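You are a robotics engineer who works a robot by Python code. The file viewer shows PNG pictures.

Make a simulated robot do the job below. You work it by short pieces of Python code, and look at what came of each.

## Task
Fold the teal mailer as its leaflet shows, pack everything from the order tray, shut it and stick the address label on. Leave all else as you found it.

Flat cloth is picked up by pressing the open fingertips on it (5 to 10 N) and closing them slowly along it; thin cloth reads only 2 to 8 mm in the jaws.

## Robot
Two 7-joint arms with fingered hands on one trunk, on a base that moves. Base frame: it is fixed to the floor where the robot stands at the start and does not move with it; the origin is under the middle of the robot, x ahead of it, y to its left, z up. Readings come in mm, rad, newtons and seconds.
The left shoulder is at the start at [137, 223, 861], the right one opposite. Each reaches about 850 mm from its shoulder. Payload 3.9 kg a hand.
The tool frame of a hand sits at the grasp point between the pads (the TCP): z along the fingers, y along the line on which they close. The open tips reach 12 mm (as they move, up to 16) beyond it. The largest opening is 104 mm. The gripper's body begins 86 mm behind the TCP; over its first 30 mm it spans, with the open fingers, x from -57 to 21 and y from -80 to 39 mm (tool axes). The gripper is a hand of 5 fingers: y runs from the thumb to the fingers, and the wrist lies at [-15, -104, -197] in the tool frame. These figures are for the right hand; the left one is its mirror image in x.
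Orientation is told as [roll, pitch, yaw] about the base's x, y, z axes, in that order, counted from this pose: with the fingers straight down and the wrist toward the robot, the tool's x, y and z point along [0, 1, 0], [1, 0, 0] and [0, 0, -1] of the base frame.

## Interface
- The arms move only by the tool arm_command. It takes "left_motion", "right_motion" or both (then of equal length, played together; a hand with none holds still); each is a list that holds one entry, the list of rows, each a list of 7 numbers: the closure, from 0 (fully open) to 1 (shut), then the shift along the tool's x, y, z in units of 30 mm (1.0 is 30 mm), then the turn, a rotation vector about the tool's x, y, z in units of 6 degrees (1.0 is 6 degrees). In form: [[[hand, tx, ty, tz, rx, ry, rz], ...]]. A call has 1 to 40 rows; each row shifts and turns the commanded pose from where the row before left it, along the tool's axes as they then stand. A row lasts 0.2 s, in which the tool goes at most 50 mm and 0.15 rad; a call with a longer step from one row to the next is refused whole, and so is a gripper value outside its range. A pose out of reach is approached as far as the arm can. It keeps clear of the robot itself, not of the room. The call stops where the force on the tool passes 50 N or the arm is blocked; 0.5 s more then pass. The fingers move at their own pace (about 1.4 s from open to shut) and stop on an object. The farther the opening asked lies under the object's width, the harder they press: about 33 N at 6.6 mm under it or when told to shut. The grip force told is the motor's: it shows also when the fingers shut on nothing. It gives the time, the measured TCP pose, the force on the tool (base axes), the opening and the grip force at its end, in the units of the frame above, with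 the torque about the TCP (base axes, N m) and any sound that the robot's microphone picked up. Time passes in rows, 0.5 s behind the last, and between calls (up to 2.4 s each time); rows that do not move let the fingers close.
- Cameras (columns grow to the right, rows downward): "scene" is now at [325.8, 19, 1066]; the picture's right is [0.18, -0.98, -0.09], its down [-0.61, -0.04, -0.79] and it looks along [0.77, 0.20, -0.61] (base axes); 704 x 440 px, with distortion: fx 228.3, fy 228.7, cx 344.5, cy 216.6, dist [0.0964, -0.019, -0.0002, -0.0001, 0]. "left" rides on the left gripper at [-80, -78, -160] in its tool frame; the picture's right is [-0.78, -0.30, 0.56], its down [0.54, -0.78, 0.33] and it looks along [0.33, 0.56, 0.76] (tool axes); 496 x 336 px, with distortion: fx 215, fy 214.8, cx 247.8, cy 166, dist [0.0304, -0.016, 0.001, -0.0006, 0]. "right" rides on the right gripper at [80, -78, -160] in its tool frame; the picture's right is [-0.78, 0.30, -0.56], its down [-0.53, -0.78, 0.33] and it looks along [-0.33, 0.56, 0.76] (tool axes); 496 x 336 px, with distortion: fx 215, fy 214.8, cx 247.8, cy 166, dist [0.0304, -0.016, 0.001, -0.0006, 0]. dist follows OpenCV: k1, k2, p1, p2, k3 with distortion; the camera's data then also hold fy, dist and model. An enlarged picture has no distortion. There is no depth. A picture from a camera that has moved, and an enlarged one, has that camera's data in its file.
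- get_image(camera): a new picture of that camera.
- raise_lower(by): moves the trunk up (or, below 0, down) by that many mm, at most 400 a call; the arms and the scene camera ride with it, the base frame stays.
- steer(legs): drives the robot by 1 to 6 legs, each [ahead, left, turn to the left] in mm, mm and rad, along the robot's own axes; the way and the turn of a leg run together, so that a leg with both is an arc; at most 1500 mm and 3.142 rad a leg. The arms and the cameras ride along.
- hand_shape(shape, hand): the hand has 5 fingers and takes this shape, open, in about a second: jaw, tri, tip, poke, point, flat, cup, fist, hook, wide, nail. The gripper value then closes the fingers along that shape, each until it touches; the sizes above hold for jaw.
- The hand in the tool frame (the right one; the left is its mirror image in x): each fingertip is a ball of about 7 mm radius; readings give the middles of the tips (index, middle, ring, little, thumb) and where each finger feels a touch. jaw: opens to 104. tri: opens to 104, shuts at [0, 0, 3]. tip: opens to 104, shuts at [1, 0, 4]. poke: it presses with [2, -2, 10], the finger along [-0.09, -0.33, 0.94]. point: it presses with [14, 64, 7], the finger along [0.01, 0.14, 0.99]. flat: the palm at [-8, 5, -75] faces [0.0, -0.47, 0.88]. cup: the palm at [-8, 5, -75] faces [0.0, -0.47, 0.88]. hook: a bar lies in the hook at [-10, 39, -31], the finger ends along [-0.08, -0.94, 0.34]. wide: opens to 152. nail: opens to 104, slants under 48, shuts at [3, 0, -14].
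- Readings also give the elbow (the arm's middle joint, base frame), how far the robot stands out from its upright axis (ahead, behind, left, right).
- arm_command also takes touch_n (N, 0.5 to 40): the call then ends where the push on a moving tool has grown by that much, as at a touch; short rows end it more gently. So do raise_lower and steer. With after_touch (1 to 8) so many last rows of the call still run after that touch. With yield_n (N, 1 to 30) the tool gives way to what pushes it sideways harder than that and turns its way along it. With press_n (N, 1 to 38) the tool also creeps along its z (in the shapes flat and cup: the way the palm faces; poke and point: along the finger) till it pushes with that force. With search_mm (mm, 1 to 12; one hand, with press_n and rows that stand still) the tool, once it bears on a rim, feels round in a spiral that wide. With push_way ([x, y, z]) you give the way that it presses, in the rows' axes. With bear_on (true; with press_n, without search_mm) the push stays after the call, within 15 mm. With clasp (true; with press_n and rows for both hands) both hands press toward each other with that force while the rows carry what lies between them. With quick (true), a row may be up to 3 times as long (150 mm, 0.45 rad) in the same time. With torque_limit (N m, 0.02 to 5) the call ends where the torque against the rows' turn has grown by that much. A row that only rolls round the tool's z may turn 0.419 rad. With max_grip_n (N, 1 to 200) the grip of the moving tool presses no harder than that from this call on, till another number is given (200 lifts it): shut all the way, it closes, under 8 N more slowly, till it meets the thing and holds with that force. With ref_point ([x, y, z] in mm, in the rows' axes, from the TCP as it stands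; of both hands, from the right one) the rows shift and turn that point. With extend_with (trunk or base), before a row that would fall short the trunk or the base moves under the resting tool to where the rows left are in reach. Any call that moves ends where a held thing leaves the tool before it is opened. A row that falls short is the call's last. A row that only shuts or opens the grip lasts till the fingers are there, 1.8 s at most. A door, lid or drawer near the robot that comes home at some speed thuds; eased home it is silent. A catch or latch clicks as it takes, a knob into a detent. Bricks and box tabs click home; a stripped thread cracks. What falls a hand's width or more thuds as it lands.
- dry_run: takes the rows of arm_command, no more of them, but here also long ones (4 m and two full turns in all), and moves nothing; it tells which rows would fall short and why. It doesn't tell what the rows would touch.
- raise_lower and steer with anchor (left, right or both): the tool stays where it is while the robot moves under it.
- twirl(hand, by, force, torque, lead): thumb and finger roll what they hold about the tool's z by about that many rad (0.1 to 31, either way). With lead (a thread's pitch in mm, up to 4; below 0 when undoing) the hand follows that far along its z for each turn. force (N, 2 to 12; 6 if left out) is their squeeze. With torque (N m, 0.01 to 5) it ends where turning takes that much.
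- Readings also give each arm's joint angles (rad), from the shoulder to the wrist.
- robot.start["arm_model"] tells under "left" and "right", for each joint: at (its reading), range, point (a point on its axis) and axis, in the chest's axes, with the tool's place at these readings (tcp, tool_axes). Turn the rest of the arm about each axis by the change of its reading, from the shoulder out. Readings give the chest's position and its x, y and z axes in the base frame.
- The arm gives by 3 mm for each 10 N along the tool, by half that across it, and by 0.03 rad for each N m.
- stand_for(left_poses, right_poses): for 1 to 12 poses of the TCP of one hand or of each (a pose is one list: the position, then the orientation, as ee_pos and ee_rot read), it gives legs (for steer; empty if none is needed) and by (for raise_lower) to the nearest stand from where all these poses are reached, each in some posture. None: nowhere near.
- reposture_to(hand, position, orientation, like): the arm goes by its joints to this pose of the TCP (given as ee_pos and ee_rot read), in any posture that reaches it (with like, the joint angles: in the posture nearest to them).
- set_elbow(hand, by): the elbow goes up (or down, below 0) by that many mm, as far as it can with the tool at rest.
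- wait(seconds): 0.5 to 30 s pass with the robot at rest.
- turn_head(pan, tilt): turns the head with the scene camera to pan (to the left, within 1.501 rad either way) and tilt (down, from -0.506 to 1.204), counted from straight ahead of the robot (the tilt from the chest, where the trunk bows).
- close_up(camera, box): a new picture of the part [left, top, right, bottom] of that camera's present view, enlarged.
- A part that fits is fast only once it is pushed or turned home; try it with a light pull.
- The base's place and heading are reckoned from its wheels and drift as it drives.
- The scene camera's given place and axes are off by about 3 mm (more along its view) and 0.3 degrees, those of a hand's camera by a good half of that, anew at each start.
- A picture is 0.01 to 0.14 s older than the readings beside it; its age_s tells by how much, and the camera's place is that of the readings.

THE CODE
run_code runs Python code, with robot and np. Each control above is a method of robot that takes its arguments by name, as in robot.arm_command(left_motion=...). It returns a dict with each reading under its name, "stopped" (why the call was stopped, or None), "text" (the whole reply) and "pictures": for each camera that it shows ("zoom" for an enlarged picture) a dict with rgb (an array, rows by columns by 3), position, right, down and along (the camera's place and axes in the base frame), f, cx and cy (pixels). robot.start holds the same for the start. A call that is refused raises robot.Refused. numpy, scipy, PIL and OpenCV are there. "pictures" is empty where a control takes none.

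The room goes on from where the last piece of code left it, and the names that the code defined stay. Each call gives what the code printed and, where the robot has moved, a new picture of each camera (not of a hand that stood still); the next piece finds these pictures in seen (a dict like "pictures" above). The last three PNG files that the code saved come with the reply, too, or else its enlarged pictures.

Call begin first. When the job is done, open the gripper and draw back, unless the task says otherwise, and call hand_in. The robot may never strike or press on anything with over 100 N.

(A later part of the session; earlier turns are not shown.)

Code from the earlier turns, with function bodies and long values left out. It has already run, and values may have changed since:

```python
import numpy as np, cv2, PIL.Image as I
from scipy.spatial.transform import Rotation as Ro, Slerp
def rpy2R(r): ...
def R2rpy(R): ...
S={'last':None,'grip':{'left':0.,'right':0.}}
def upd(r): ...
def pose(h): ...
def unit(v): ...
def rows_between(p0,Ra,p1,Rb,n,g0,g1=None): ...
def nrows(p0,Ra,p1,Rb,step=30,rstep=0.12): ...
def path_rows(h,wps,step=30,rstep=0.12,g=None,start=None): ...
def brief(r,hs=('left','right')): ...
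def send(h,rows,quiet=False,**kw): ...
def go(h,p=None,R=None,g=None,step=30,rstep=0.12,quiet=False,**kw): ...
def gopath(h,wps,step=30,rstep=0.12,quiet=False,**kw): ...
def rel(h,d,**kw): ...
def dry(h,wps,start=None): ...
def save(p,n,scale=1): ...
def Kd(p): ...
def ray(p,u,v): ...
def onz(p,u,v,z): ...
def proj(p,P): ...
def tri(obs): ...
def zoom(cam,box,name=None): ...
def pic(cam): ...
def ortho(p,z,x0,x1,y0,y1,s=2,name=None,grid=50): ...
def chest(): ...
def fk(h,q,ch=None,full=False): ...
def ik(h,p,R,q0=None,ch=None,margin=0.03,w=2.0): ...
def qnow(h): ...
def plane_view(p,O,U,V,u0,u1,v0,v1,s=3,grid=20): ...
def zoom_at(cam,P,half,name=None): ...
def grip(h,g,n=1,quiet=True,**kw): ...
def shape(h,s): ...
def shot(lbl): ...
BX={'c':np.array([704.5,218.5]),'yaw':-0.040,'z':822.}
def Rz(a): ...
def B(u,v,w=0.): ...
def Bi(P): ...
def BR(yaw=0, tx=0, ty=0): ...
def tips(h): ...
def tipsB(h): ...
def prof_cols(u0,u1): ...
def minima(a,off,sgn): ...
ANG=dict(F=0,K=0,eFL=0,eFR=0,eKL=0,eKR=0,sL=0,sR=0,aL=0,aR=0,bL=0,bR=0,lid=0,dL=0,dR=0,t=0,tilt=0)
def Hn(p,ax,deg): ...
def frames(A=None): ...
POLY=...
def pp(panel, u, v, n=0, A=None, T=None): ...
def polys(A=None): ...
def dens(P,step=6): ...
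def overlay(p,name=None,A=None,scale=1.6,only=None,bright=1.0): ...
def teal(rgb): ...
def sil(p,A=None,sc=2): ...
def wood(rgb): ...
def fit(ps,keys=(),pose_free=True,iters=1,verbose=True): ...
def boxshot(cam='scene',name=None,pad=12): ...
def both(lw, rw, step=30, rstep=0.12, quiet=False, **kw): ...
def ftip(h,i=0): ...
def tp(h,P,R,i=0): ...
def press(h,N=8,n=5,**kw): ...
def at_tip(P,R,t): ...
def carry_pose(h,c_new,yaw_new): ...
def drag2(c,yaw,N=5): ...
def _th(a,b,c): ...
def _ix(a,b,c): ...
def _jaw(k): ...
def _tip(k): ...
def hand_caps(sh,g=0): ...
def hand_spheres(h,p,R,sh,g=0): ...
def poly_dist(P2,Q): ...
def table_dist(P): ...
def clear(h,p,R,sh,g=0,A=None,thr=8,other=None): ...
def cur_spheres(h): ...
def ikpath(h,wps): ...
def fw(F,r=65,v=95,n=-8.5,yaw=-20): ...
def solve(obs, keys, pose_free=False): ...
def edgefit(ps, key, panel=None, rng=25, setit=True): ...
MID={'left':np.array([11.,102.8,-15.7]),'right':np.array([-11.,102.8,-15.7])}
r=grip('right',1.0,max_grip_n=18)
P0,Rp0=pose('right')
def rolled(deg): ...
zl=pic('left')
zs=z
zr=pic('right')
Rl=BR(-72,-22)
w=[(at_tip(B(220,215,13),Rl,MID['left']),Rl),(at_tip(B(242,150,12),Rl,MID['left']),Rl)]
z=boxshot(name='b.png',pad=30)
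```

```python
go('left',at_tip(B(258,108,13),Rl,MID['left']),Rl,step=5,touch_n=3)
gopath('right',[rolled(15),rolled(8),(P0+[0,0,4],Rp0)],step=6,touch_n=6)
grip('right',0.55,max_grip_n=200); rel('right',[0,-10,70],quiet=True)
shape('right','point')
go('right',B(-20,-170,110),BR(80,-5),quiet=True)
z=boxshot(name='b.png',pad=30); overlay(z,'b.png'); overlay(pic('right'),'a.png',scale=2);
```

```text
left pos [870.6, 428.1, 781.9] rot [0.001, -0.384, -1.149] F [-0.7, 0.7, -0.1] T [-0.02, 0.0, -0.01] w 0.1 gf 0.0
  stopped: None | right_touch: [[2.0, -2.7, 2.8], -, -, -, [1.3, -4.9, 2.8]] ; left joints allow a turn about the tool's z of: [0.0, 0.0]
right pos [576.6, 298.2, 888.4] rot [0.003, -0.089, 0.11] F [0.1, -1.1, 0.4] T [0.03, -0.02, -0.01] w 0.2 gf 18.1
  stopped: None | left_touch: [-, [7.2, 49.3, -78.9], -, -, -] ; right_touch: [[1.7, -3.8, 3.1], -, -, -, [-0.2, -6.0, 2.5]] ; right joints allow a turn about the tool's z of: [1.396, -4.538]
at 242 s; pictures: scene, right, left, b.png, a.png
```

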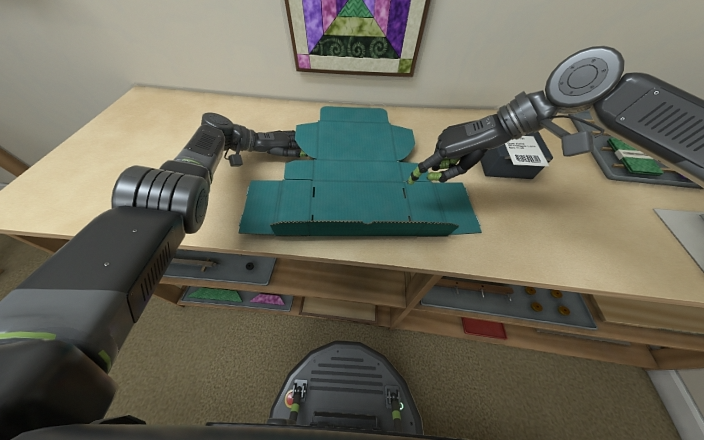

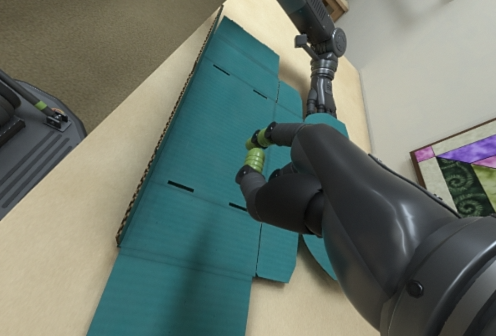

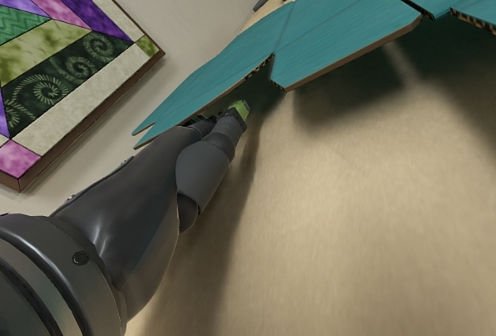

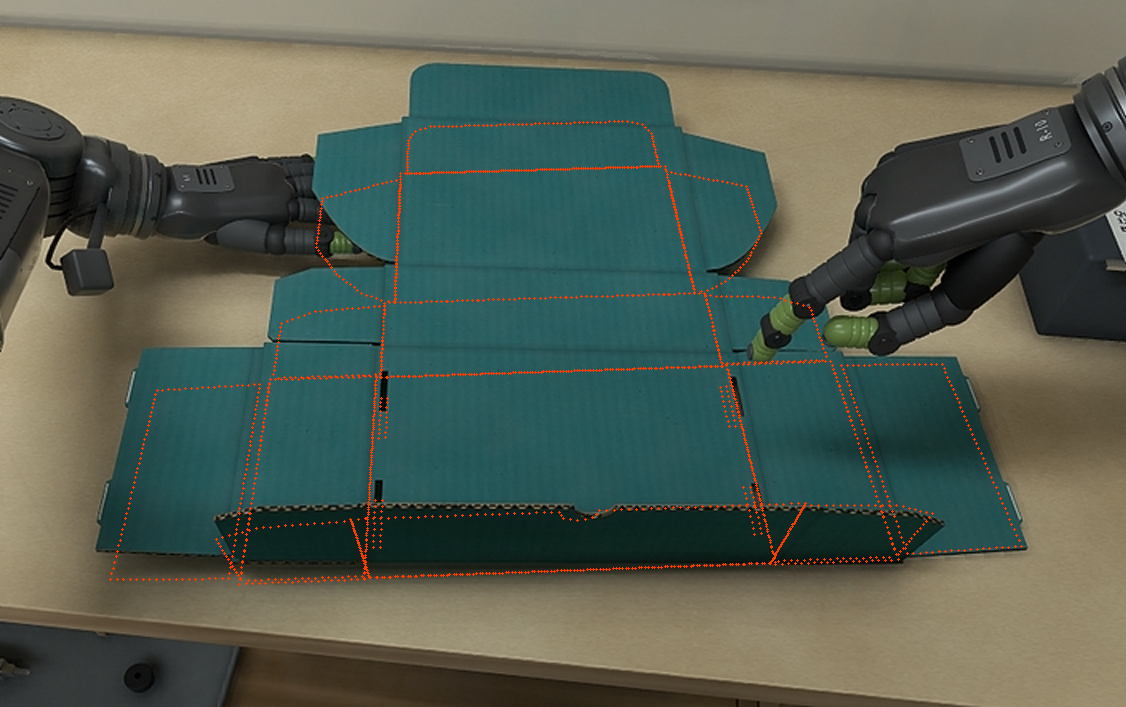

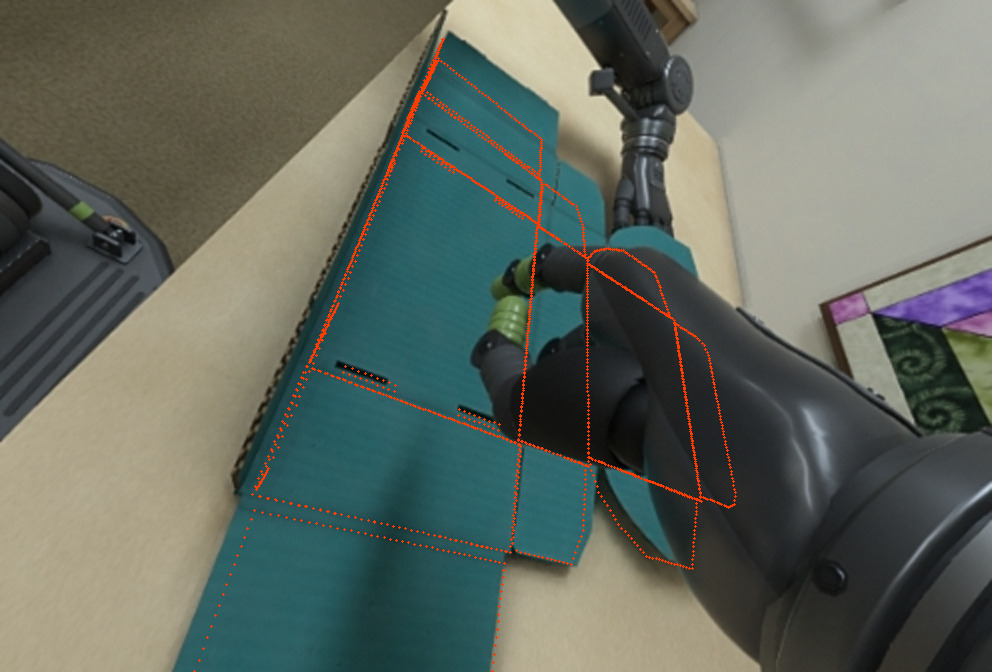

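```python
PT={'right':np.array([12.7,60.5,1.7]),'left':np.array([-12.7,60.5,1.7])}
Rr=BR(70,-5,-8); pr=at_tip(B(22,35,7),Rr,PT['right'])
for K,l in ((0,0),(60,12),(80,12),(90,12)): print(K,clear('right',pr,Rr,'point',A=dict(K=K,lid=l),thr=12))
go('right',pr+[0,0,55],Rr,quiet=True)
go('right',pr+[0,0,6],Rr,step=5,touch_n=14)
r=send('right',[[0,0,0,0,0,0,0]]*10,press_n=15,push_way=list(map(float,pose('right')[1].T@[0,0,-1.])),bear_on=True)
print(tipsB('right')[0],r['left_contact_force'])
ANG.update(K=12,lid=5); z=boxshot(pad=30); fit(z,['K','lid','dL']); overlay(z,'a.png');
```

```text
0 [('index', 'floor', -0.2), ('index', 'table', 2.0)]
60 [('index', 'floor', -0.2), ('index', 'table', 2.0)]
80 [('index', 'floor', -0.2), ('index', 'table', 2.0)]
90 [('index', 'floor', -0.2), ('index', 'table', 2.0)]
right pos [689.3, 192.4, 835.6] rot [-0.137, -0.088, 1.33] F [-0.5, -0.9, 1.5] T [0.11, 0.02, -0.02] w 0.0 gf 0.0
  stopped: None | left_touch: [-, [7.9, 55.4, -75.8], -, -, -] ; right_touch: [[13.4, 63.2, 6.2], -, -, -, -] ; right joints allow a turn about the tool's z of: [2.967, -2.793]
right pos [689.5, 192.3, 821.3] rot [-0.137, -0.121, 1.328] F [-0.3, -3.9, 14.8] T [0.96, -0.01, 0.04] w 0.0 gf 0.0
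  stopped: None | left_mean force: [0.05, 0.31, -1.78] ; left_touch: [[-15.1, 75.2, -68.7], -, -, -, -] ; right_mean force: [-0.47, -2.54, 8.72] ; right_still pressing with: 15 ; right_touch: [[16.7, 66.6, 3.9], -, -, -, -] ; right joints allow a turn about the tool's z of: [2.967, -2.793]
[21.98  39.077  6.306] [-0.2, 0.7, -2.5]
fit c [674.98  212.513] yaw 0.0936 {'K': 13.1, 'lid': 7.6, 'dL': 6.9} score 0.989
at 250 s; pictures: scene, right, left, a.png
```

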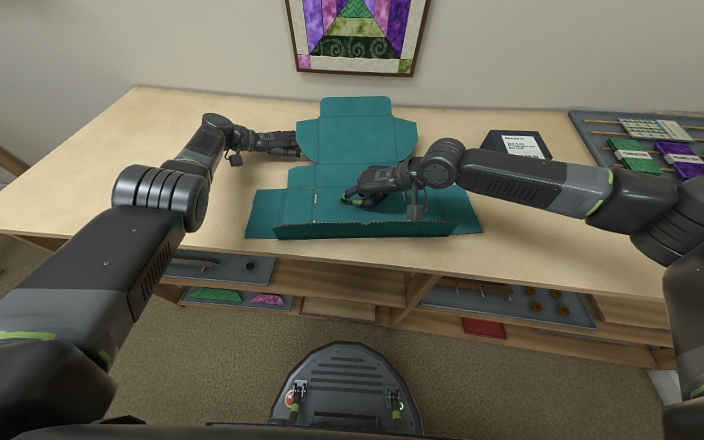

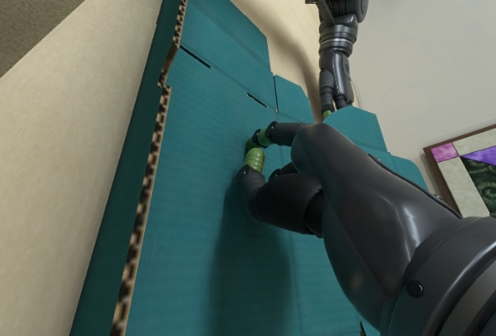

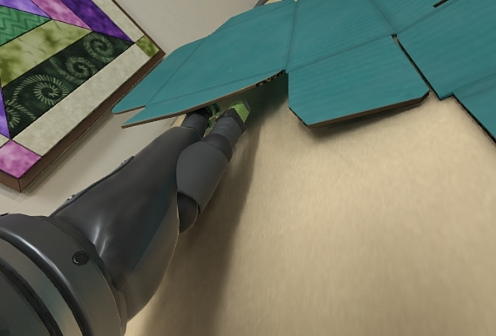

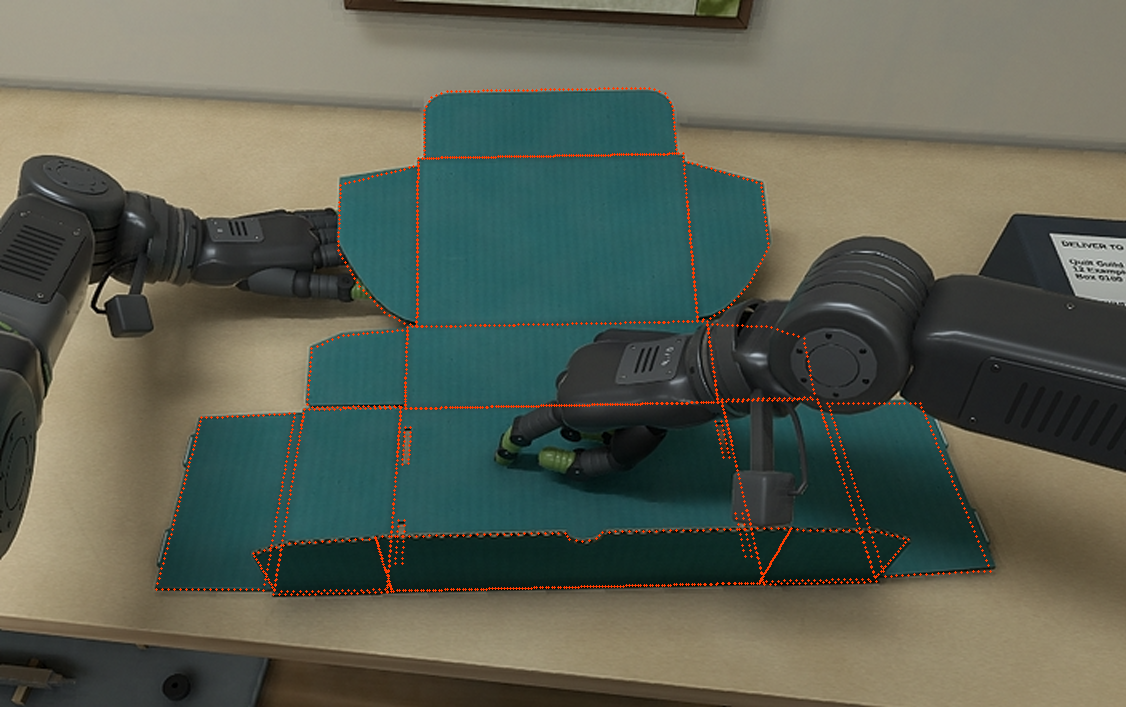

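```python
def hingeQ(deg,ax): return Ro.from_rotvec(Rz(BX['yaw'])@np.array(ax,float)*np.radians(deg)).as_matrix()
m0=Bi(pose('left')[0]+pose('left')[1]@MID['left']); print(m0,qnow('left'))
def kw_(a):
    # a: how far the hand has swung about the back crease
    Q=hingeQ(a,(0,-1,0)); Qh=hingeQ(min(a,85),(0,-1,0)); O=B(83,0,-1)
    R=Qh@BR(np.interp(a,[0,15,70],[-71,-71,-90]),np.interp(a,[0,25,60],[-22,-30,-40]))
    P=O+Q@(B(np.interp(a,[0,40],[m0[0],250]),np.interp(a,[0,40],[m0[1],100]),m0[2])-O)
    return at_tip(P,R,MID['left']),R
As=[5,15,25,35,45,60,75,90,105,120]
for a,x in zip(As,ikpath('left',[kw_(a) for a in As])):
    print(a,x,[c for c in clear('left',*kw_(a),'flat',A=dict(K=a+5,lid=12,dL=10),other=cur_spheres('right'))])
print(dry('left',[kw_(a) for a in As]))
```

```text
[252.045 114.343  12.141] [ 1.309  0.236 -0.29   0.162  1.422 -1.286 -1.644]
5 (array([ 1.16,  0.28, -0.26,  0.45,  1.45, -1.27, -1.58]), np.float64(0.0), np.float64(0.0)) [('index', 'lid', 3.8), ('index', 'dL', -8.7), ('thumb', 'dL', -6.8), ('rest', 'lid', 7.1), ('rest', 'dL', -8.5), ('palm', 'dL', 6.0)]
15 (array([ 1.04,  0.3 , -0.19,  0.68,  1.5 , -1.21, -1.66]), np.float64(0.0), np.float64(0.0)) [('index', 'lid', 1.6), ('index', 'dL', -9.2), ('thumb', 'dL', -8.0), ('rest', 'lid', 5.7), ('rest', 'dL', -7.8), ('palm', 'dL', 3.1)]
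25 (array([ 1.04,  0.28, -0.14,  0.67,  1.57, -1.25, -1.88]), np.float64(0.0), np.float64(0.0)) [('index', 'lid', 1.4), ('index', 'dL', -6.7), ('thumb', 'dL', -5.9), ('rest', 'lid', 5.3), ('rest', 'dL', -3.1), ('palm', 'dL', 2.6)]
35 (array([ 1.05,  0.28, -0.1 ,  0.67,  1.62, -1.29, -2.07]), np.float64(0.0), np.float64(0.0)) [('index', 'lid', 1.5), ('index', 'dL', -2.1), ('thumb', 'dL', -2.7), ('rest', 'lid', 5.4), ('rest', 'dL', 0.8), ('palm', 'dL', 2.1)]
45 (array([ 1.05,  0.28, -0.08,  0.69,  1.66, -1.35, -2.24]), np.float64(0.0), np.float64(0.0)) [('index', 'lid', 2.8), ('index', 'dL', 1.6), ('thumb', 'dL', 1.0), ('rest', 'lid', 6.1), ('rest', 'dL', 3.5), ('palm', 'dL', 4.0)]
60 (array([ 1.05,  0.29, -0.06,  0.78,  1.71, -1.45, -2.45]), np.float64(0.0), np.float64(0.0)) [('index', 'lid', 5.9), ('index', 'dL', 5.1), ('thumb', 'dL', 7.1), ('rest', 'dL', 8.0)]
75 (array([ 0.92,  0.32, -0.03,  1.1 ,  1.71, -1.44, -2.52]), np.float64(0.0), np.float64(0.0)) [('index', 'lid', 6.9), ('index', 'dL', 5.8)]
90 (array([ 0.77,  0.32,  0.03,  1.36,  1.73, -1.41, -2.57]), np.float64(0.0), np.float64(0.0)) [('index', 'lid', 5.1), ('index', 'dL', 4.1), ('thumb', 'dL', 4.0)]
105 (array([ 0.63,  0.34,  0.06,  1.56,  1.74, -1.39, -2.51]), np.float64(0.0), np.float64(0.0)) [('index', 'lid', -0.3), ('index', 'dL', -0.6), ('thumb', 'dL', -8.2)]
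120 (array([ 0.49,  0.34,  0.1 ,  1.7 ,  1.75, -1.38, -2.5 ]), np.float64(0.0), np.float64(0.0)) [('index', 'lid', -4.8), ('index', 'dL', -4.3), ('thumb', 'dL', -5.5)]
every row is in reach
left fingertips at the last pose, as now bent (base frame): [[644.0, 324.0, 938.0], [650.0, 313.0, 961.0], [654.0, 323.0, 982.0], [658.0, 347.0, 1004.0], [651.0, 368.0, 908.0]]
at 250 s; pictures: scene
```

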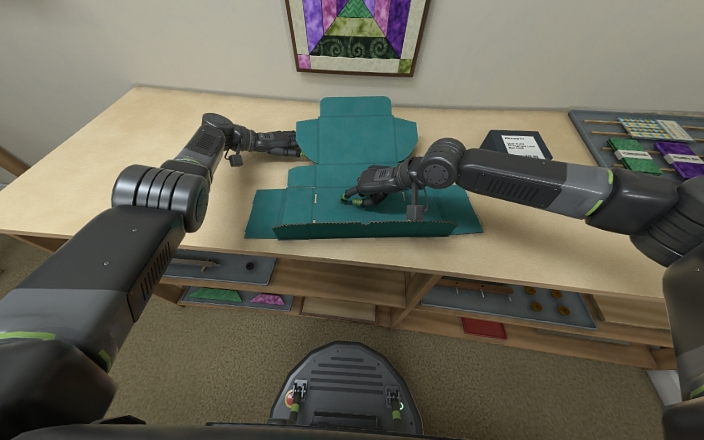

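```python
for a in (8,16,24,32,42,52,62,75):
    r=gopath('left',[kw_(a-4),kw_(a)],step=7,rstep=0.08,quiet=True); print(a,r['left_contact_force'],r['right_contact_force'],r.get('left_touch'),r['stopped'])
    if r['stopped']: break
ANG.update(K=80,lid=10); z=boxshot(pad=30); fit([z,pic('right')],['K','lid','dL']); overlay(z,'a.png');
```

```text
8 [1.6, 1.2, -1.7] [-1.5, -2.2, 15.6] [[-13.9, 64.5, -61.7], None, None, None, [-42.8, 60.7, -52.7]] None
16 [2.2, 2.3, -2.1] [-1.5, -3.3, 15.8] [[-14.1, 71.8, -58.6], None, None, None, None] None
24 [2.2, 2.1, -1.3] [-0.7, -1.6, 14.9] [[-14.1, 70.9, -58.1], None, None, None, None] None
32 [1.0, 0.5, -1.5] [0.0, -1.8, 14.1] [[-13.8, 72.7, -60.4], None, None, None, None] None
42 [0.7, 0.4, -1.0] [-0.6, -2.4, 13.5] [None, [8.1, 78.2, -56.7], None, None, None] None
52 [2.8, 0.0, -0.4] [-0.7, -2.7, 14.4] [None, [8.6, 100.3, -38.1], None, None, None] None
62 [0.7, 0.5, -0.8] [-0.4, -1.0, 14.0] [None, [8.9, 99.7, -38.1], None, None, None] None
75 [1.8, -1.6, -0.5] [-1.5, -2.1, 14.0] [None, [9.7, 99.5, -38.0], None, None, None] None
<string>:58: RuntimeWarning: invalid value encountered in cast
fit c [668.813 209.17 ] yaw 0.0997 {'K': 73.9, 'lid': 5.5, 'dL': 12.7} score 0.86
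at 262 s; pictures: scene, right, left, a.png
```

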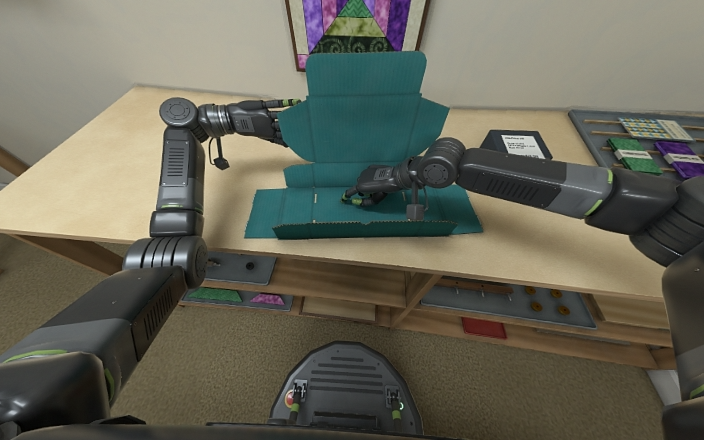

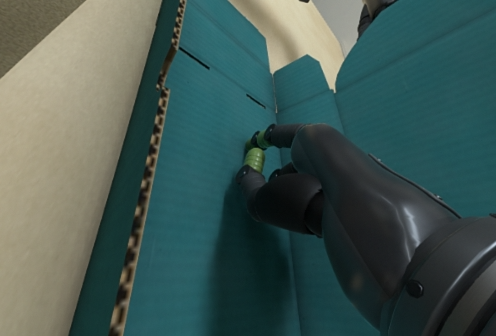

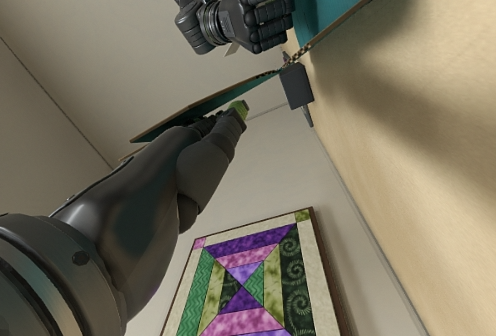

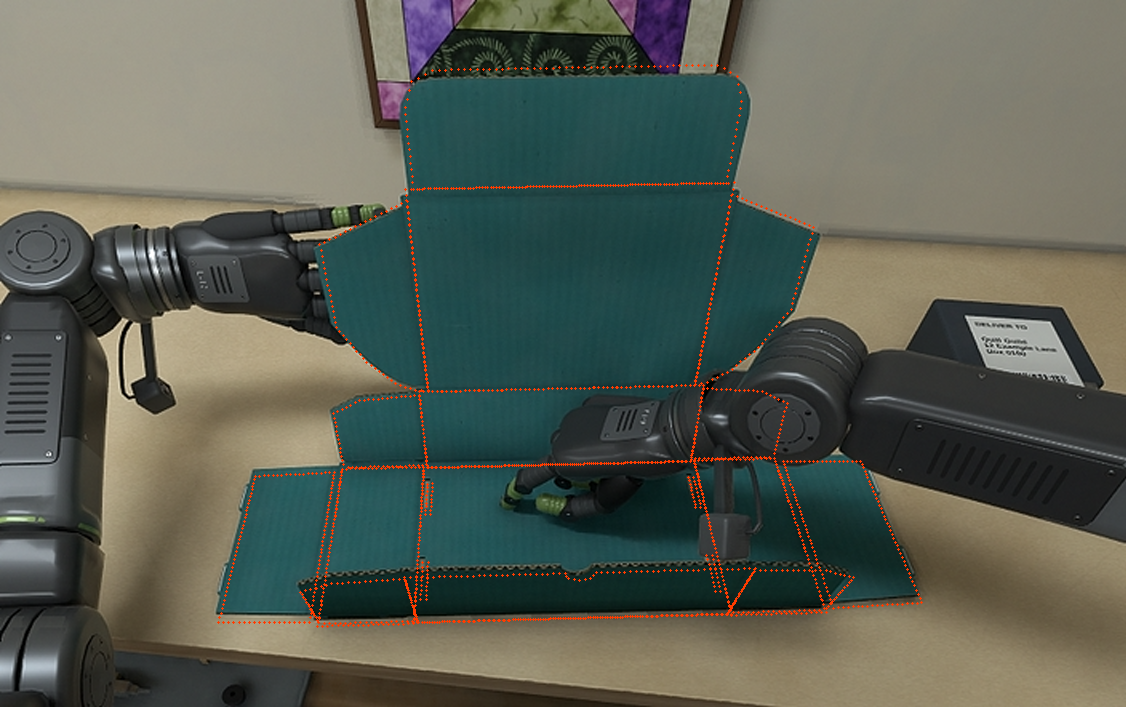

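```python
fit(z,['K','lid','dL'])
for (u,v,yaw,tx,ty) in [(-20,-100,90,-18,0),(-30,-130,90,-18,0),(-30,-150,80,-18,0),(-20,-150,80,-18,-10),(-10,-170,80,-15,0),(-40,-100,85,-20,0),(-35,-60,90,-20,0)]:
    Rr=BR(yaw,tx,ty); pr=at_tip(B(u,v,7),Rr,PT['right'])
    print((u,v,yaw,tx,ty),[c for K in (120,134) for c in clear('right',pr,Rr,'point',A=dict(K=K,lid=8,dR=0),thr=8) if c[1] not in('floor','table','sR')])
```

```text
fit c [674.919 211.741] yaw 0.0936 {'K': 76.9, 'lid': 9.4, 'dL': 8.2} score 0.994
(-20, -100, 90, -18, 0) [('rest', 'eKR', 1.7), ('rest', 'dR', 1.3), ('palm', 'eKR', 6.6), ('palm', 'dR', -1.8), ('index', 'dR', -2.2), ('rest', 'eKR', -7.4), ('rest', 'dR', -8.4), ('palm', 'dR', -10.5)]
(-30, -130, 90, -18, 0) [('index', 'dR', 6.5), ('rest', 'eKR', 1.0), ('rest', 'dR', 3.0), ('palm', 'dR', 0.4)]
(-30, -150, 80, -18, 0) []
(-20, -150, 80, -18, -10) []
(-10, -170, 80, -15, 0) []
(-40, -100, 85, -20, 0) [('palm', 'dR', 6.2), ('rest', 'dR', -6.2), ('palm', 'dR', -7.0)]
(-35, -60, 90, -20, 0) [('rest', 'lid', 3.0), ('rest', 'dR', 0.8), ('palm', 'lid', -1.3), ('palm', 'dR', -4.6), ('rest', 'K', -0.6), ('rest', 'lid', -8.4), ('rest', 'eKR', 5.0), ('rest', 'dR', -9.2), ('palm', 'lid', -12.1), ('palm', 'dR', -15.0)]
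at 262 s; pictures: none, as the robot has not moved
```

```python
gopath('left',[kw_(a) for a in (65,55,45,38)],step=10,rstep=0.1)
ANG.update(K=42,lid=0,dL=0); z=boxshot(pad=30); fit(z,['K','lid','dL'])
Rr=BR(80,-18,-10); pr=at_tip(B(-20,-150,7),Rr,PT['right'])
gopath('right',[(pose('right')[0]+[0,0,25],None),(pr+[0,0,18],Rr)],step=15,quiet=True)
press('right',16,n=9)
def kw_(a):
    Q=hingeQ(a,(0,-1,0)); Qh=hingeQ(min(a,105),(0,-1,0)); O=B(83,0,-1)
    R=Qh@BR(np.interp(a,[0,15,70],[-71,-71,-90]),np.interp(a,[0,25,60],[-22,-30,-40]))
    P=O+Q@(B(np.interp(a,[0,40,75,110],[m0[0],250,250,240]),np.interp(a,[0,40,60,90],[m0[1],100,100,80]),m0[2])-O)
    return at_tip(P,R,MID['left']),R
print(dry('left',[kw_(a) for a in (50,75,90,105,120,135)]))
r=gopath('left',[kw_(a) for a in (45,55,65,75,85,95,105)],step=8,rstep=0.08,touch_n=8)
ANG.update(K=105,lid=9,dL=8); z=boxshot(pad=30); fit(z,['K','lid','dL']); overlay(z,'a.png');
```

```text
left pos [886.7, 406.9, 863.1] rot [0.803, -0.565, -1.746] F [-0.5, -0.2, 0.7] T [0.01, 0.0, 0.01] w 0.2 gf 0.0
  stopped: None | right_still pressing with: 15 ; right_touch: [[16.9, 66.6, 5.2], -, -, -, -] ; left joints allow a turn about the tool's z of: [0.698, -1.92]
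fit c [674.779 212.339] yaw 0.0956 {'K': 46.8, 'lid': 4.2, 'dL': 0.8} score 0.993
right pos [677.5, -1.8, 807.5] rot [-0.171, -0.309, 1.495] F [-1.8, -4.5, 15.7] T [1.1, 0.12, 0.11] w 0.0 gf 0.1
  stopped: None | left_mean force: [0.19, -0.04, -0.24] ; left_touch: [-, [8.6, 78.8, -61.0], -, -, -] ; right_mean force: [-1.0, -3.96, 11.54] ; right_still pressing with: 16 ; right_touch: [[15.2, 65.2, 1.8], -, -, -, -] ; right joints allow a turn about the tool's z of: [0.524, -2.269]
every row is in reach
left fingertips at the last pose, as now bent (base frame): [[636.0, 299.0, 900.0], [626.0, 289.0, 921.0], [621.0, 297.0, 942.0], [618.0, 321.0, 965.0], [644.0, 346.0, 874.0]]
left pos [767.5, 369.7, 978.5] rot [1.774, 0.165, -2.156] F [-0.2, 0.2, 0.3] T [-0.06, 0.04, 0.0] w 0.2 gf 0.1
  stopped: None | left_touch: [-, [8.8, 88.3, -49.5], -, -, -] ; right_still pressing with: 16 ; right_touch: [[16.5, 62.8, 3.5], -, -, -, -] ; left joints allow a turn about the tool's z of: [0.349, -1.92]
fit c [671.173 211.088] yaw 0.1134 {'K': 108.6, 'lid': 6.8, 'dL': 6.9} score 0.991
at 283 s; pictures: scene, right, left, a.png
```

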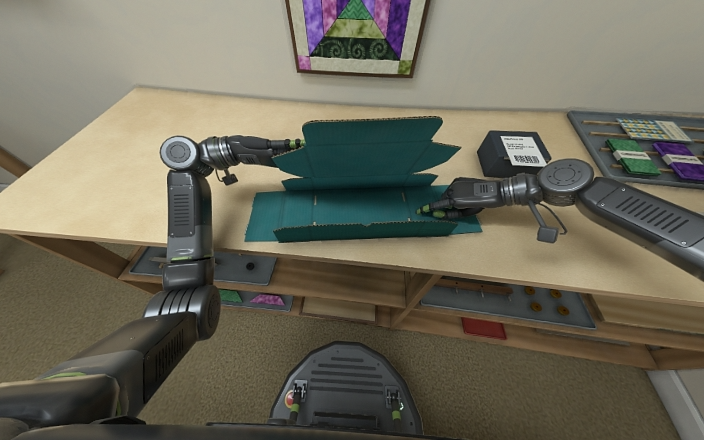

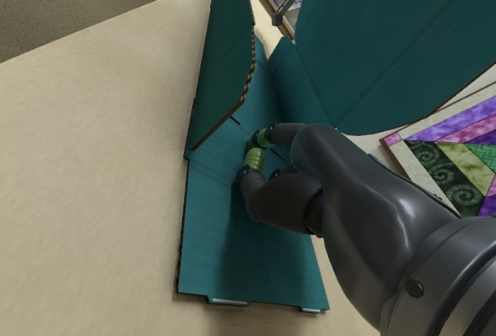

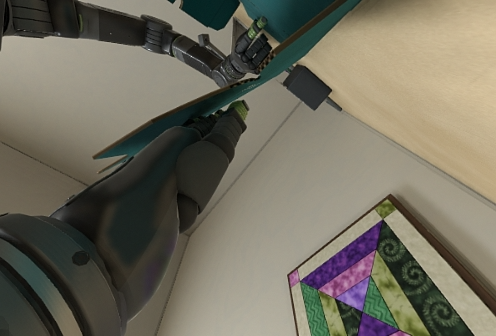

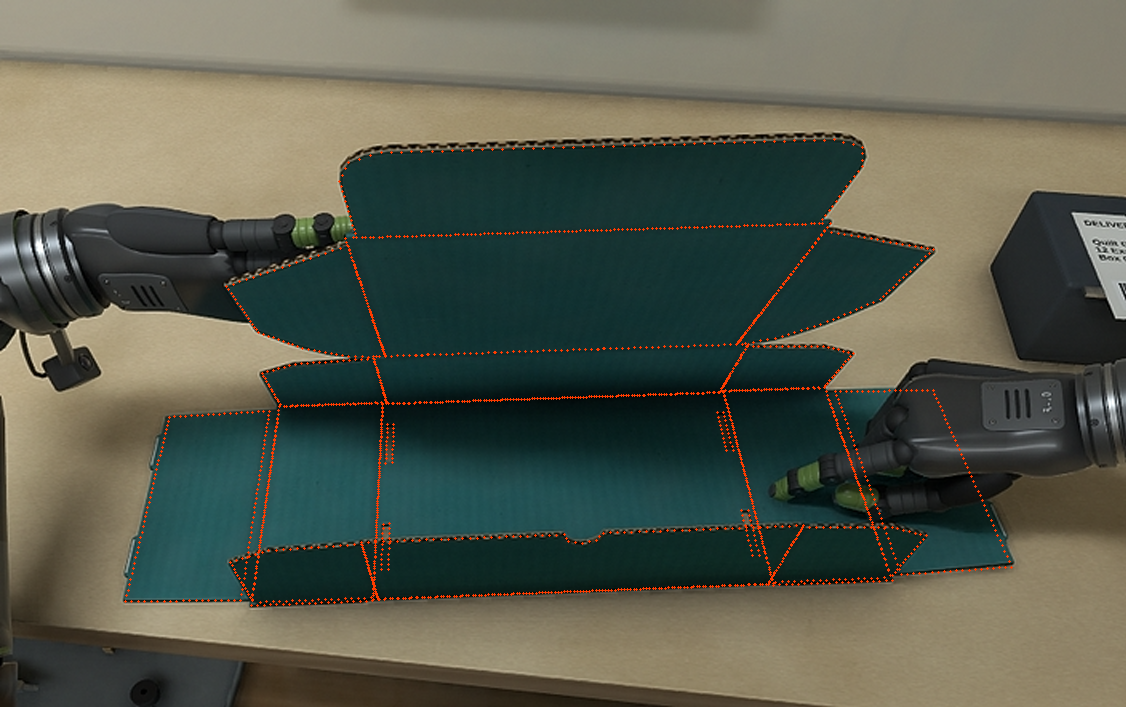

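```python
r=gopath('left',[kw_(a) for a in (112,118,123)],step=8,rstep=0.08,touch_n=8)
ANG.update(K=127); z=boxshot(pad=30); fit(z,['K','lid','dL']); overlay(z,'a.png')
r=gopath('left',[kw_(a) for a in (112,100,90,80,72)],step=8,rstep=0.08)
ANG.update(K=88,lid=2,dL=0); z=boxshot(pad=30); fit(z,['K','lid','dL']); overlay(z,'b.png'); overlay(pic('left'),'c.png',scale=2);
```

```text
left pos [719.6, 367.4, 957.3] rot [1.782, 0.171, -2.138] F [2.4, 0.9, 2.0] T [-0.06, -0.03, 0.02] w 0.2 gf 0.1
  stopped: None | left_touch: [-, -, -, -, [-50.0, 63.0, -48.5]] ; right_still pressing with: 16 ; right_touch: [[14.6, 62.9, 4.1], -, -, -, -] ; left joints allow a turn about the tool's z of: [3.84, -1.745]
fit c [671.127 213.405] yaw 0.1195 {'K': 133.4, 'lid': 4.6, 'dL': 6.9} score 0.966
left pos [843.4, 396.3, 947.2] rot [1.324, -0.2, -2.125] F [0.4, 0.0, 0.5] T [0.0, 0.04, 0.03] w 0.2 gf 0.0
  stopped: None | right_still pressing with: 16 ; right_touch: [[15.8, 63.4, 4.5], -, -, -, -] ; left joints allow a turn about the tool's z of: [4.538, -2.094]
fit c [670.608 211.335] yaw 0.1196 {'K': 92.4, 'lid': 1.3, 'dL': 4.5} score 0.996
at 290 s; pictures: scene, left, a.png, b.png, c.png
```

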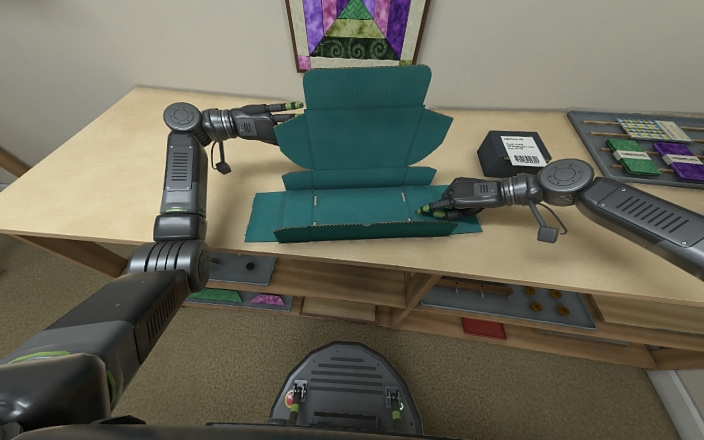

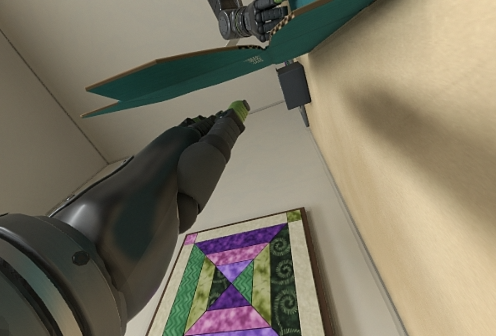

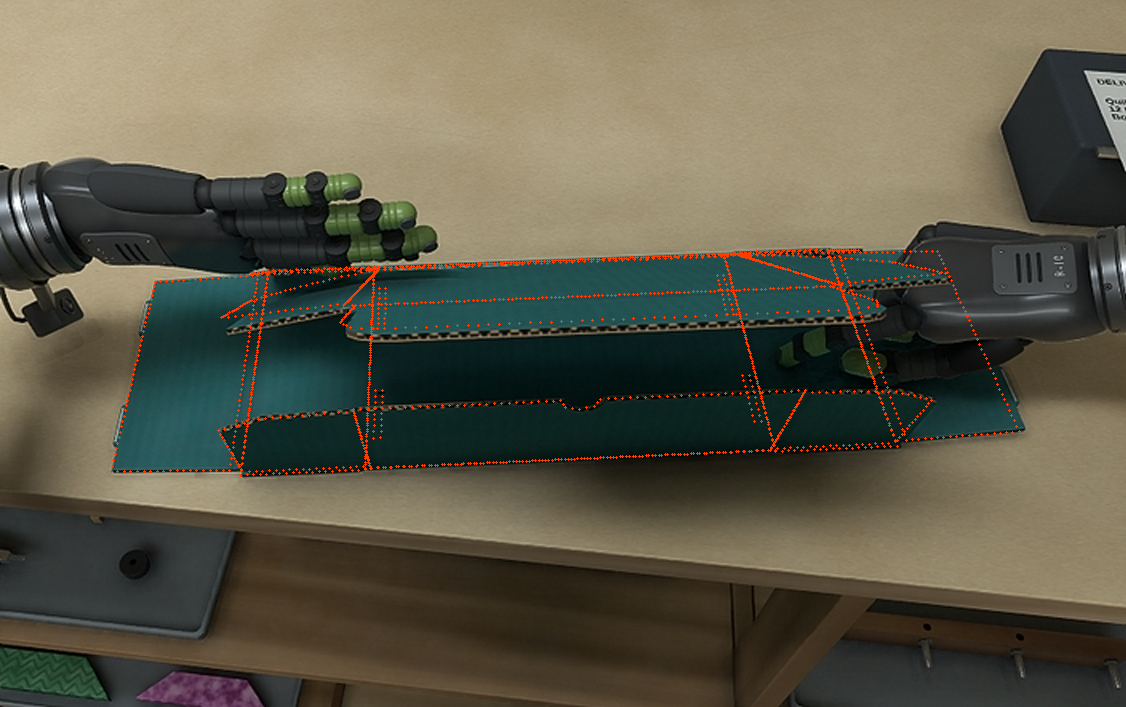

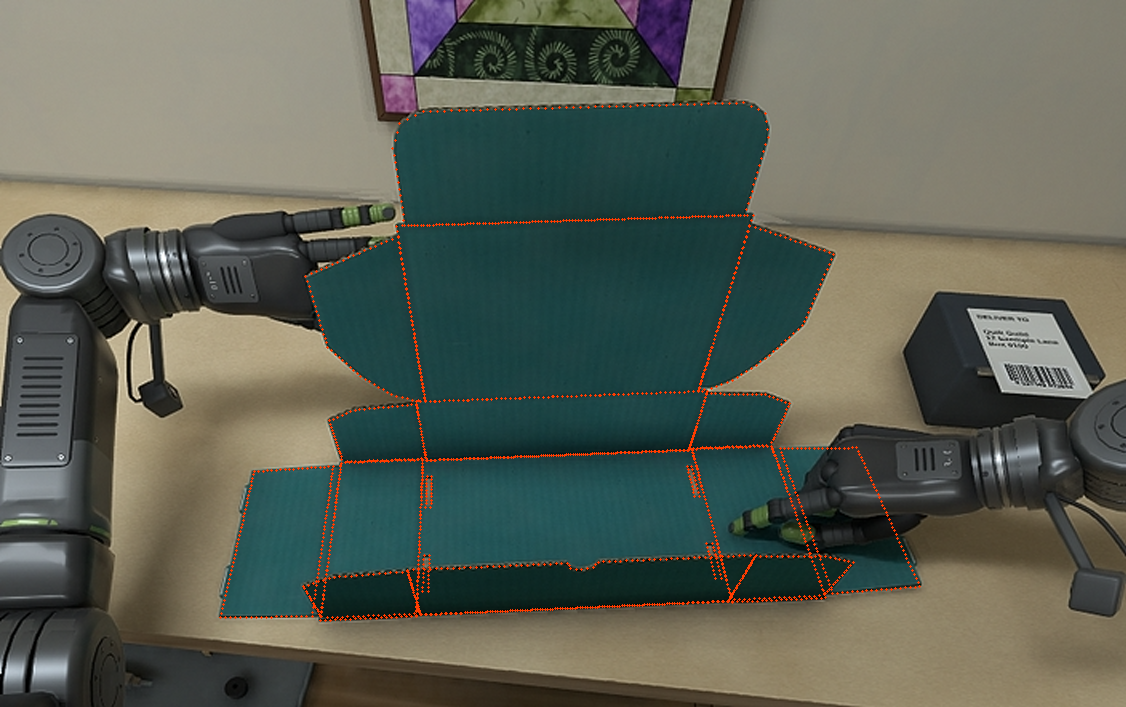

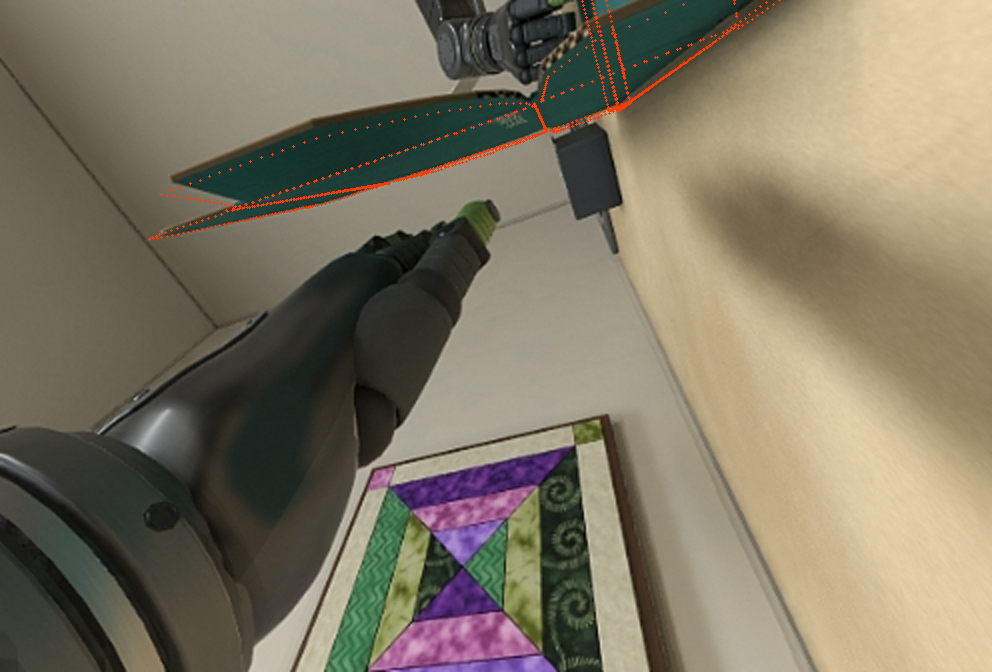

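```python
src10=r'''
_HS={}
def tool_spheres(h,sh,g=0):
    key=(h,sh,round(g,2))
    if key not in _HS:
        hs=hand_spheres(h,np.zeros(3),np.eye(3),sh,g)
        _HS[key]=(np.vstack([v[0] for v in hs.values()]),np.concatenate([v[1] for v in hs.values()]))
    return _HS[key]
def mind(h,p,R,sh,g,T,tip=None,excl=16,other=None,obst=()):
    Pt,rs=tool_spheres(h,sh,g)
    if tip is not None:
        k=np.linalg.norm(Pt-tip,axis=1)>excl; Pt,rs=Pt[k],rs[k]
    Ps=Pt@R.T+p; L=(Ps-B(0,0,-1))@Rz(BX['yaw']); best=((table_dist(Ps)-rs).min(),'table')
    for n,P2 in POLY.items():
        Q=(L-T[n][:3,3])@T[n][:3,:3]
        k=np.abs(Q[:,2])-rs<30
        if not k.any(): continue
        d=(poly_dist(P2,Q[k])-rs[k]-1.2).min()
        if d<best[0]: best=(d,n)
    if other is not None:
        d=(np.linalg.norm(Ps[::2,None]-other[0][None,::2],axis=2)-rs[::2,None]-other[1][None,::2]).min()-15
        if d<best[0]: best=(d,'other')
    for lo,hi in OBST:
        d=(np.linalg.norm(np.maximum(0,np.maximum(np.array(lo)-Ps,Ps-np.array(hi))),axis=1)-rs).min()-10
        if d<best[0]: best=(d,'obst')
    return best
OBST=[((815,-255,820),(945,-125,900))]
def other_of(h,p=None,R=None,sh=None,g=None):
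    if p is None: p,R=pose(h)
    Pt,rs=tool_spheres(h,sh or S['last'][h+'_shape'],S['grip'][h] if g is None else g); return Pt@R.T+p,rs
def plan(h,sh,g,tip,steps,other=None,want=10,excl=16,wt=(1,1,1),verbose=True):
    # steps: (point for the tip, hinge angles, nominal (yaw,tx,ty)); picks orientations with room
    from scipy.optimize import minimize
    out=[]; prev=np.zeros(3); q=qnow(h)
    for P,A,nom in steps:
        T=frames(A); nom=np.array(nom,float)
        def f(x):
            R=BR(*(nom+x)); d,_=mind(h,P-R@tip,R,sh,g,T,tip,excl,other)
            return max(0,want-d)**2+0.004*((x*wt)**2).sum()+0.004*((x-prev)**2).sum()
        s=minimize(f,prev,method='Nelder-Mead',options=dict(initial_simplex=np.vstack([prev,prev+10*np.eye(3)]),maxfev=90,xatol=0.5,fatol=0.05))
        prev=s.x; R=BR(*(nom+s.x)); p=P-R@tip; d,n=mind(h,p,R,sh,g,T,tip,excl,other)
        q,e,er=ik(h,p,R,q)
        if verbose: print(np.round(Bi(P)),np.round(nom+s.x),round(float(d),1),n,'ik',round(e,1),round(er,2),np.round(q,1))
        out.append((p,R))
    return out
'''
open('lib.py','a').write(src10); exec(src10)
ANG.update(dL=8)
p,R=pose('left'); gopath('left',[(p+Rz(BX['yaw'])@np.array([0,130,10]),R),(B(40,340,90),BR(-80,-15))],step=20,quiet=True)
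shape('left','point')
def ear_steps(e,angs,noms,hts,r=64,A0={}):
    k=-1 if e[1]=='F' else 1; g=1 if e[2]=='L' else -1
    return [(pp(e,k*(83+ht),g*(124.3+r),-8.5,A={**A0,e:a}),{**A0,e:max(a,ANG[e])},nm) for a,nm,ht in zip(angs,noms,hts)]
Rh=BR(85,-8,0); ph=at_tip(B(-10,-10,7),Rh,PT['right']); print(mind('right',ph,Rh,'point',0,frames(),PT['right']))
oth=other_of('right',ph,Rh)
angs=[-10,0,20,40,60,80,100,115,132]
stK=ear_steps('eKL',angs,[(y,-12,0) for y in (-115,-115,-110,-100,-90,-80,-65,-55,-50)],[18,18,18,18,20,28,40,46,46])
wK=plan('left','point',0,PT['left'],stK,oth)
stF=ear_steps('eFL',angs,[(y,-12,0) for y in (-35,-35,-40,-45,-55,-65,-80,-90,-95)],[25,25,25,25,28,35,45,50,50],A0=dict(eKL=90))
wF=plan('left','point',0,PT['left'],stF,oth)
```

```text
(np.float64(17.61642953991377), 'floor')
[102. 186.  18.] [-115.  -12.    0.] 17.6 eKL ik 9.5 0.02 [ 1.5  0.2 -0.5  0.1  1.3 -1.9 -2. ]
[ 91. 188.  17.] [-119.  -16.   -7.] 9.8 eKL ik 28.2 0.07 [ 1.4  0.2 -0.7  0.1  1.4 -1.9 -2. ]
[ 68. 187.  16.] [-112.  -14.   -4.] 10.1 eKL ik 8.0 0.02 [ 1.5  0.2 -0.6  0.1  1.4 -1.9 -2. ]
[ 48. 179.  16.] [-101.  -13.   -2.] 10.2 eKL ik 47.5 0.11 [ 1.4  0.3 -0.6  0.1  1.5 -1.8 -1.9]
[ 31. 164.  17.] [-91. -12.  -1.] 10.4 eKL ik 83.5 0.2 [ 1.4  0.3 -0.6  0.1  1.5 -1.8 -1.8]
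[ 20. 144.  24.] [-80. -12.  -1.] 10.4 eKL ik 116.1 0.28 [ 1.4  0.3 -0.5  0.1  1.5 -1.7 -1.6]
[ 17. 122.  36.] [-65. -12.  -0.] 10.1 eKL ik 156.3 0.39 [ 1.4  0.2 -0.5  0.1  1.5 -1.6 -1.4]
[ 19. 105.  42.] [-55. -12.  -0.] 10.0 eKL ik 178.4 0.44 [ 1.5  0.2 -0.6  0.1  1.4 -1.5 -1.2]
[28. 88. 43.] [-50. -14.  -0.] 10.0 eKL ik 186.6 0.46 [ 1.5  0.1 -0.6  0.1  1.4 -1.4 -1.1]
[-105.  186.   22.] [-35. -12.   0.] 16.2 eFL ik 34.2 0.07 [-0.   0.1  0.3  2.5  0.7 -1.7 -0.4]
[-94. 188.  23.] [-30. -22.   6.] 9.7 eFL ik 45.4 0.07 [-0.2 -0.2  0.4  2.5  0.7 -1.3 -0.8]
[-71. 187.  25.] [-37. -19.   4.] 10.0 eFL ik 16.0 0.03 [-0.  -0.1  0.4  2.5  0.7 -1.6 -0.7]
[-51. 179.  27.] [-43. -16.   2.] 10.0 eFL ik 0.0 0.0 [ 0.1 -0.   0.4  2.4  0.7 -1.8 -0.6]
[-34. 164.  31.] [-54. -14.   1.] 10.1 eFL ik 0.0 0.0 [ 0.3  0.   0.3  2.3  0.8 -1.9 -0.7]
[-25. 144.  39.] [-64. -13.   0.] 10.3 eFL ik 0.0 0.0 [ 0.4  0.1  0.3  2.1  0.9 -1.9 -0.7]
[-23. 122.  49.] [-79. -13.   0.] 10.6 eFL ik 0.0 0.0 [ 0.6  0.1  0.2  1.9  1.  -2.  -0.8]
[-26. 105.  54.] [-90. -12.   0.] 10.8 eFL ik 0.0 0.0 [ 0.6  0.2  0.   1.8  1.2 -2.  -0.9]
[-34.  88.  53.] [-95. -12.   0.] 10.3 eFL ik 0.0 0.0 [ 0.7  0.2 -0.   1.7  1.2 -2.  -0.9]
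at 295 s; pictures: scene, left
```

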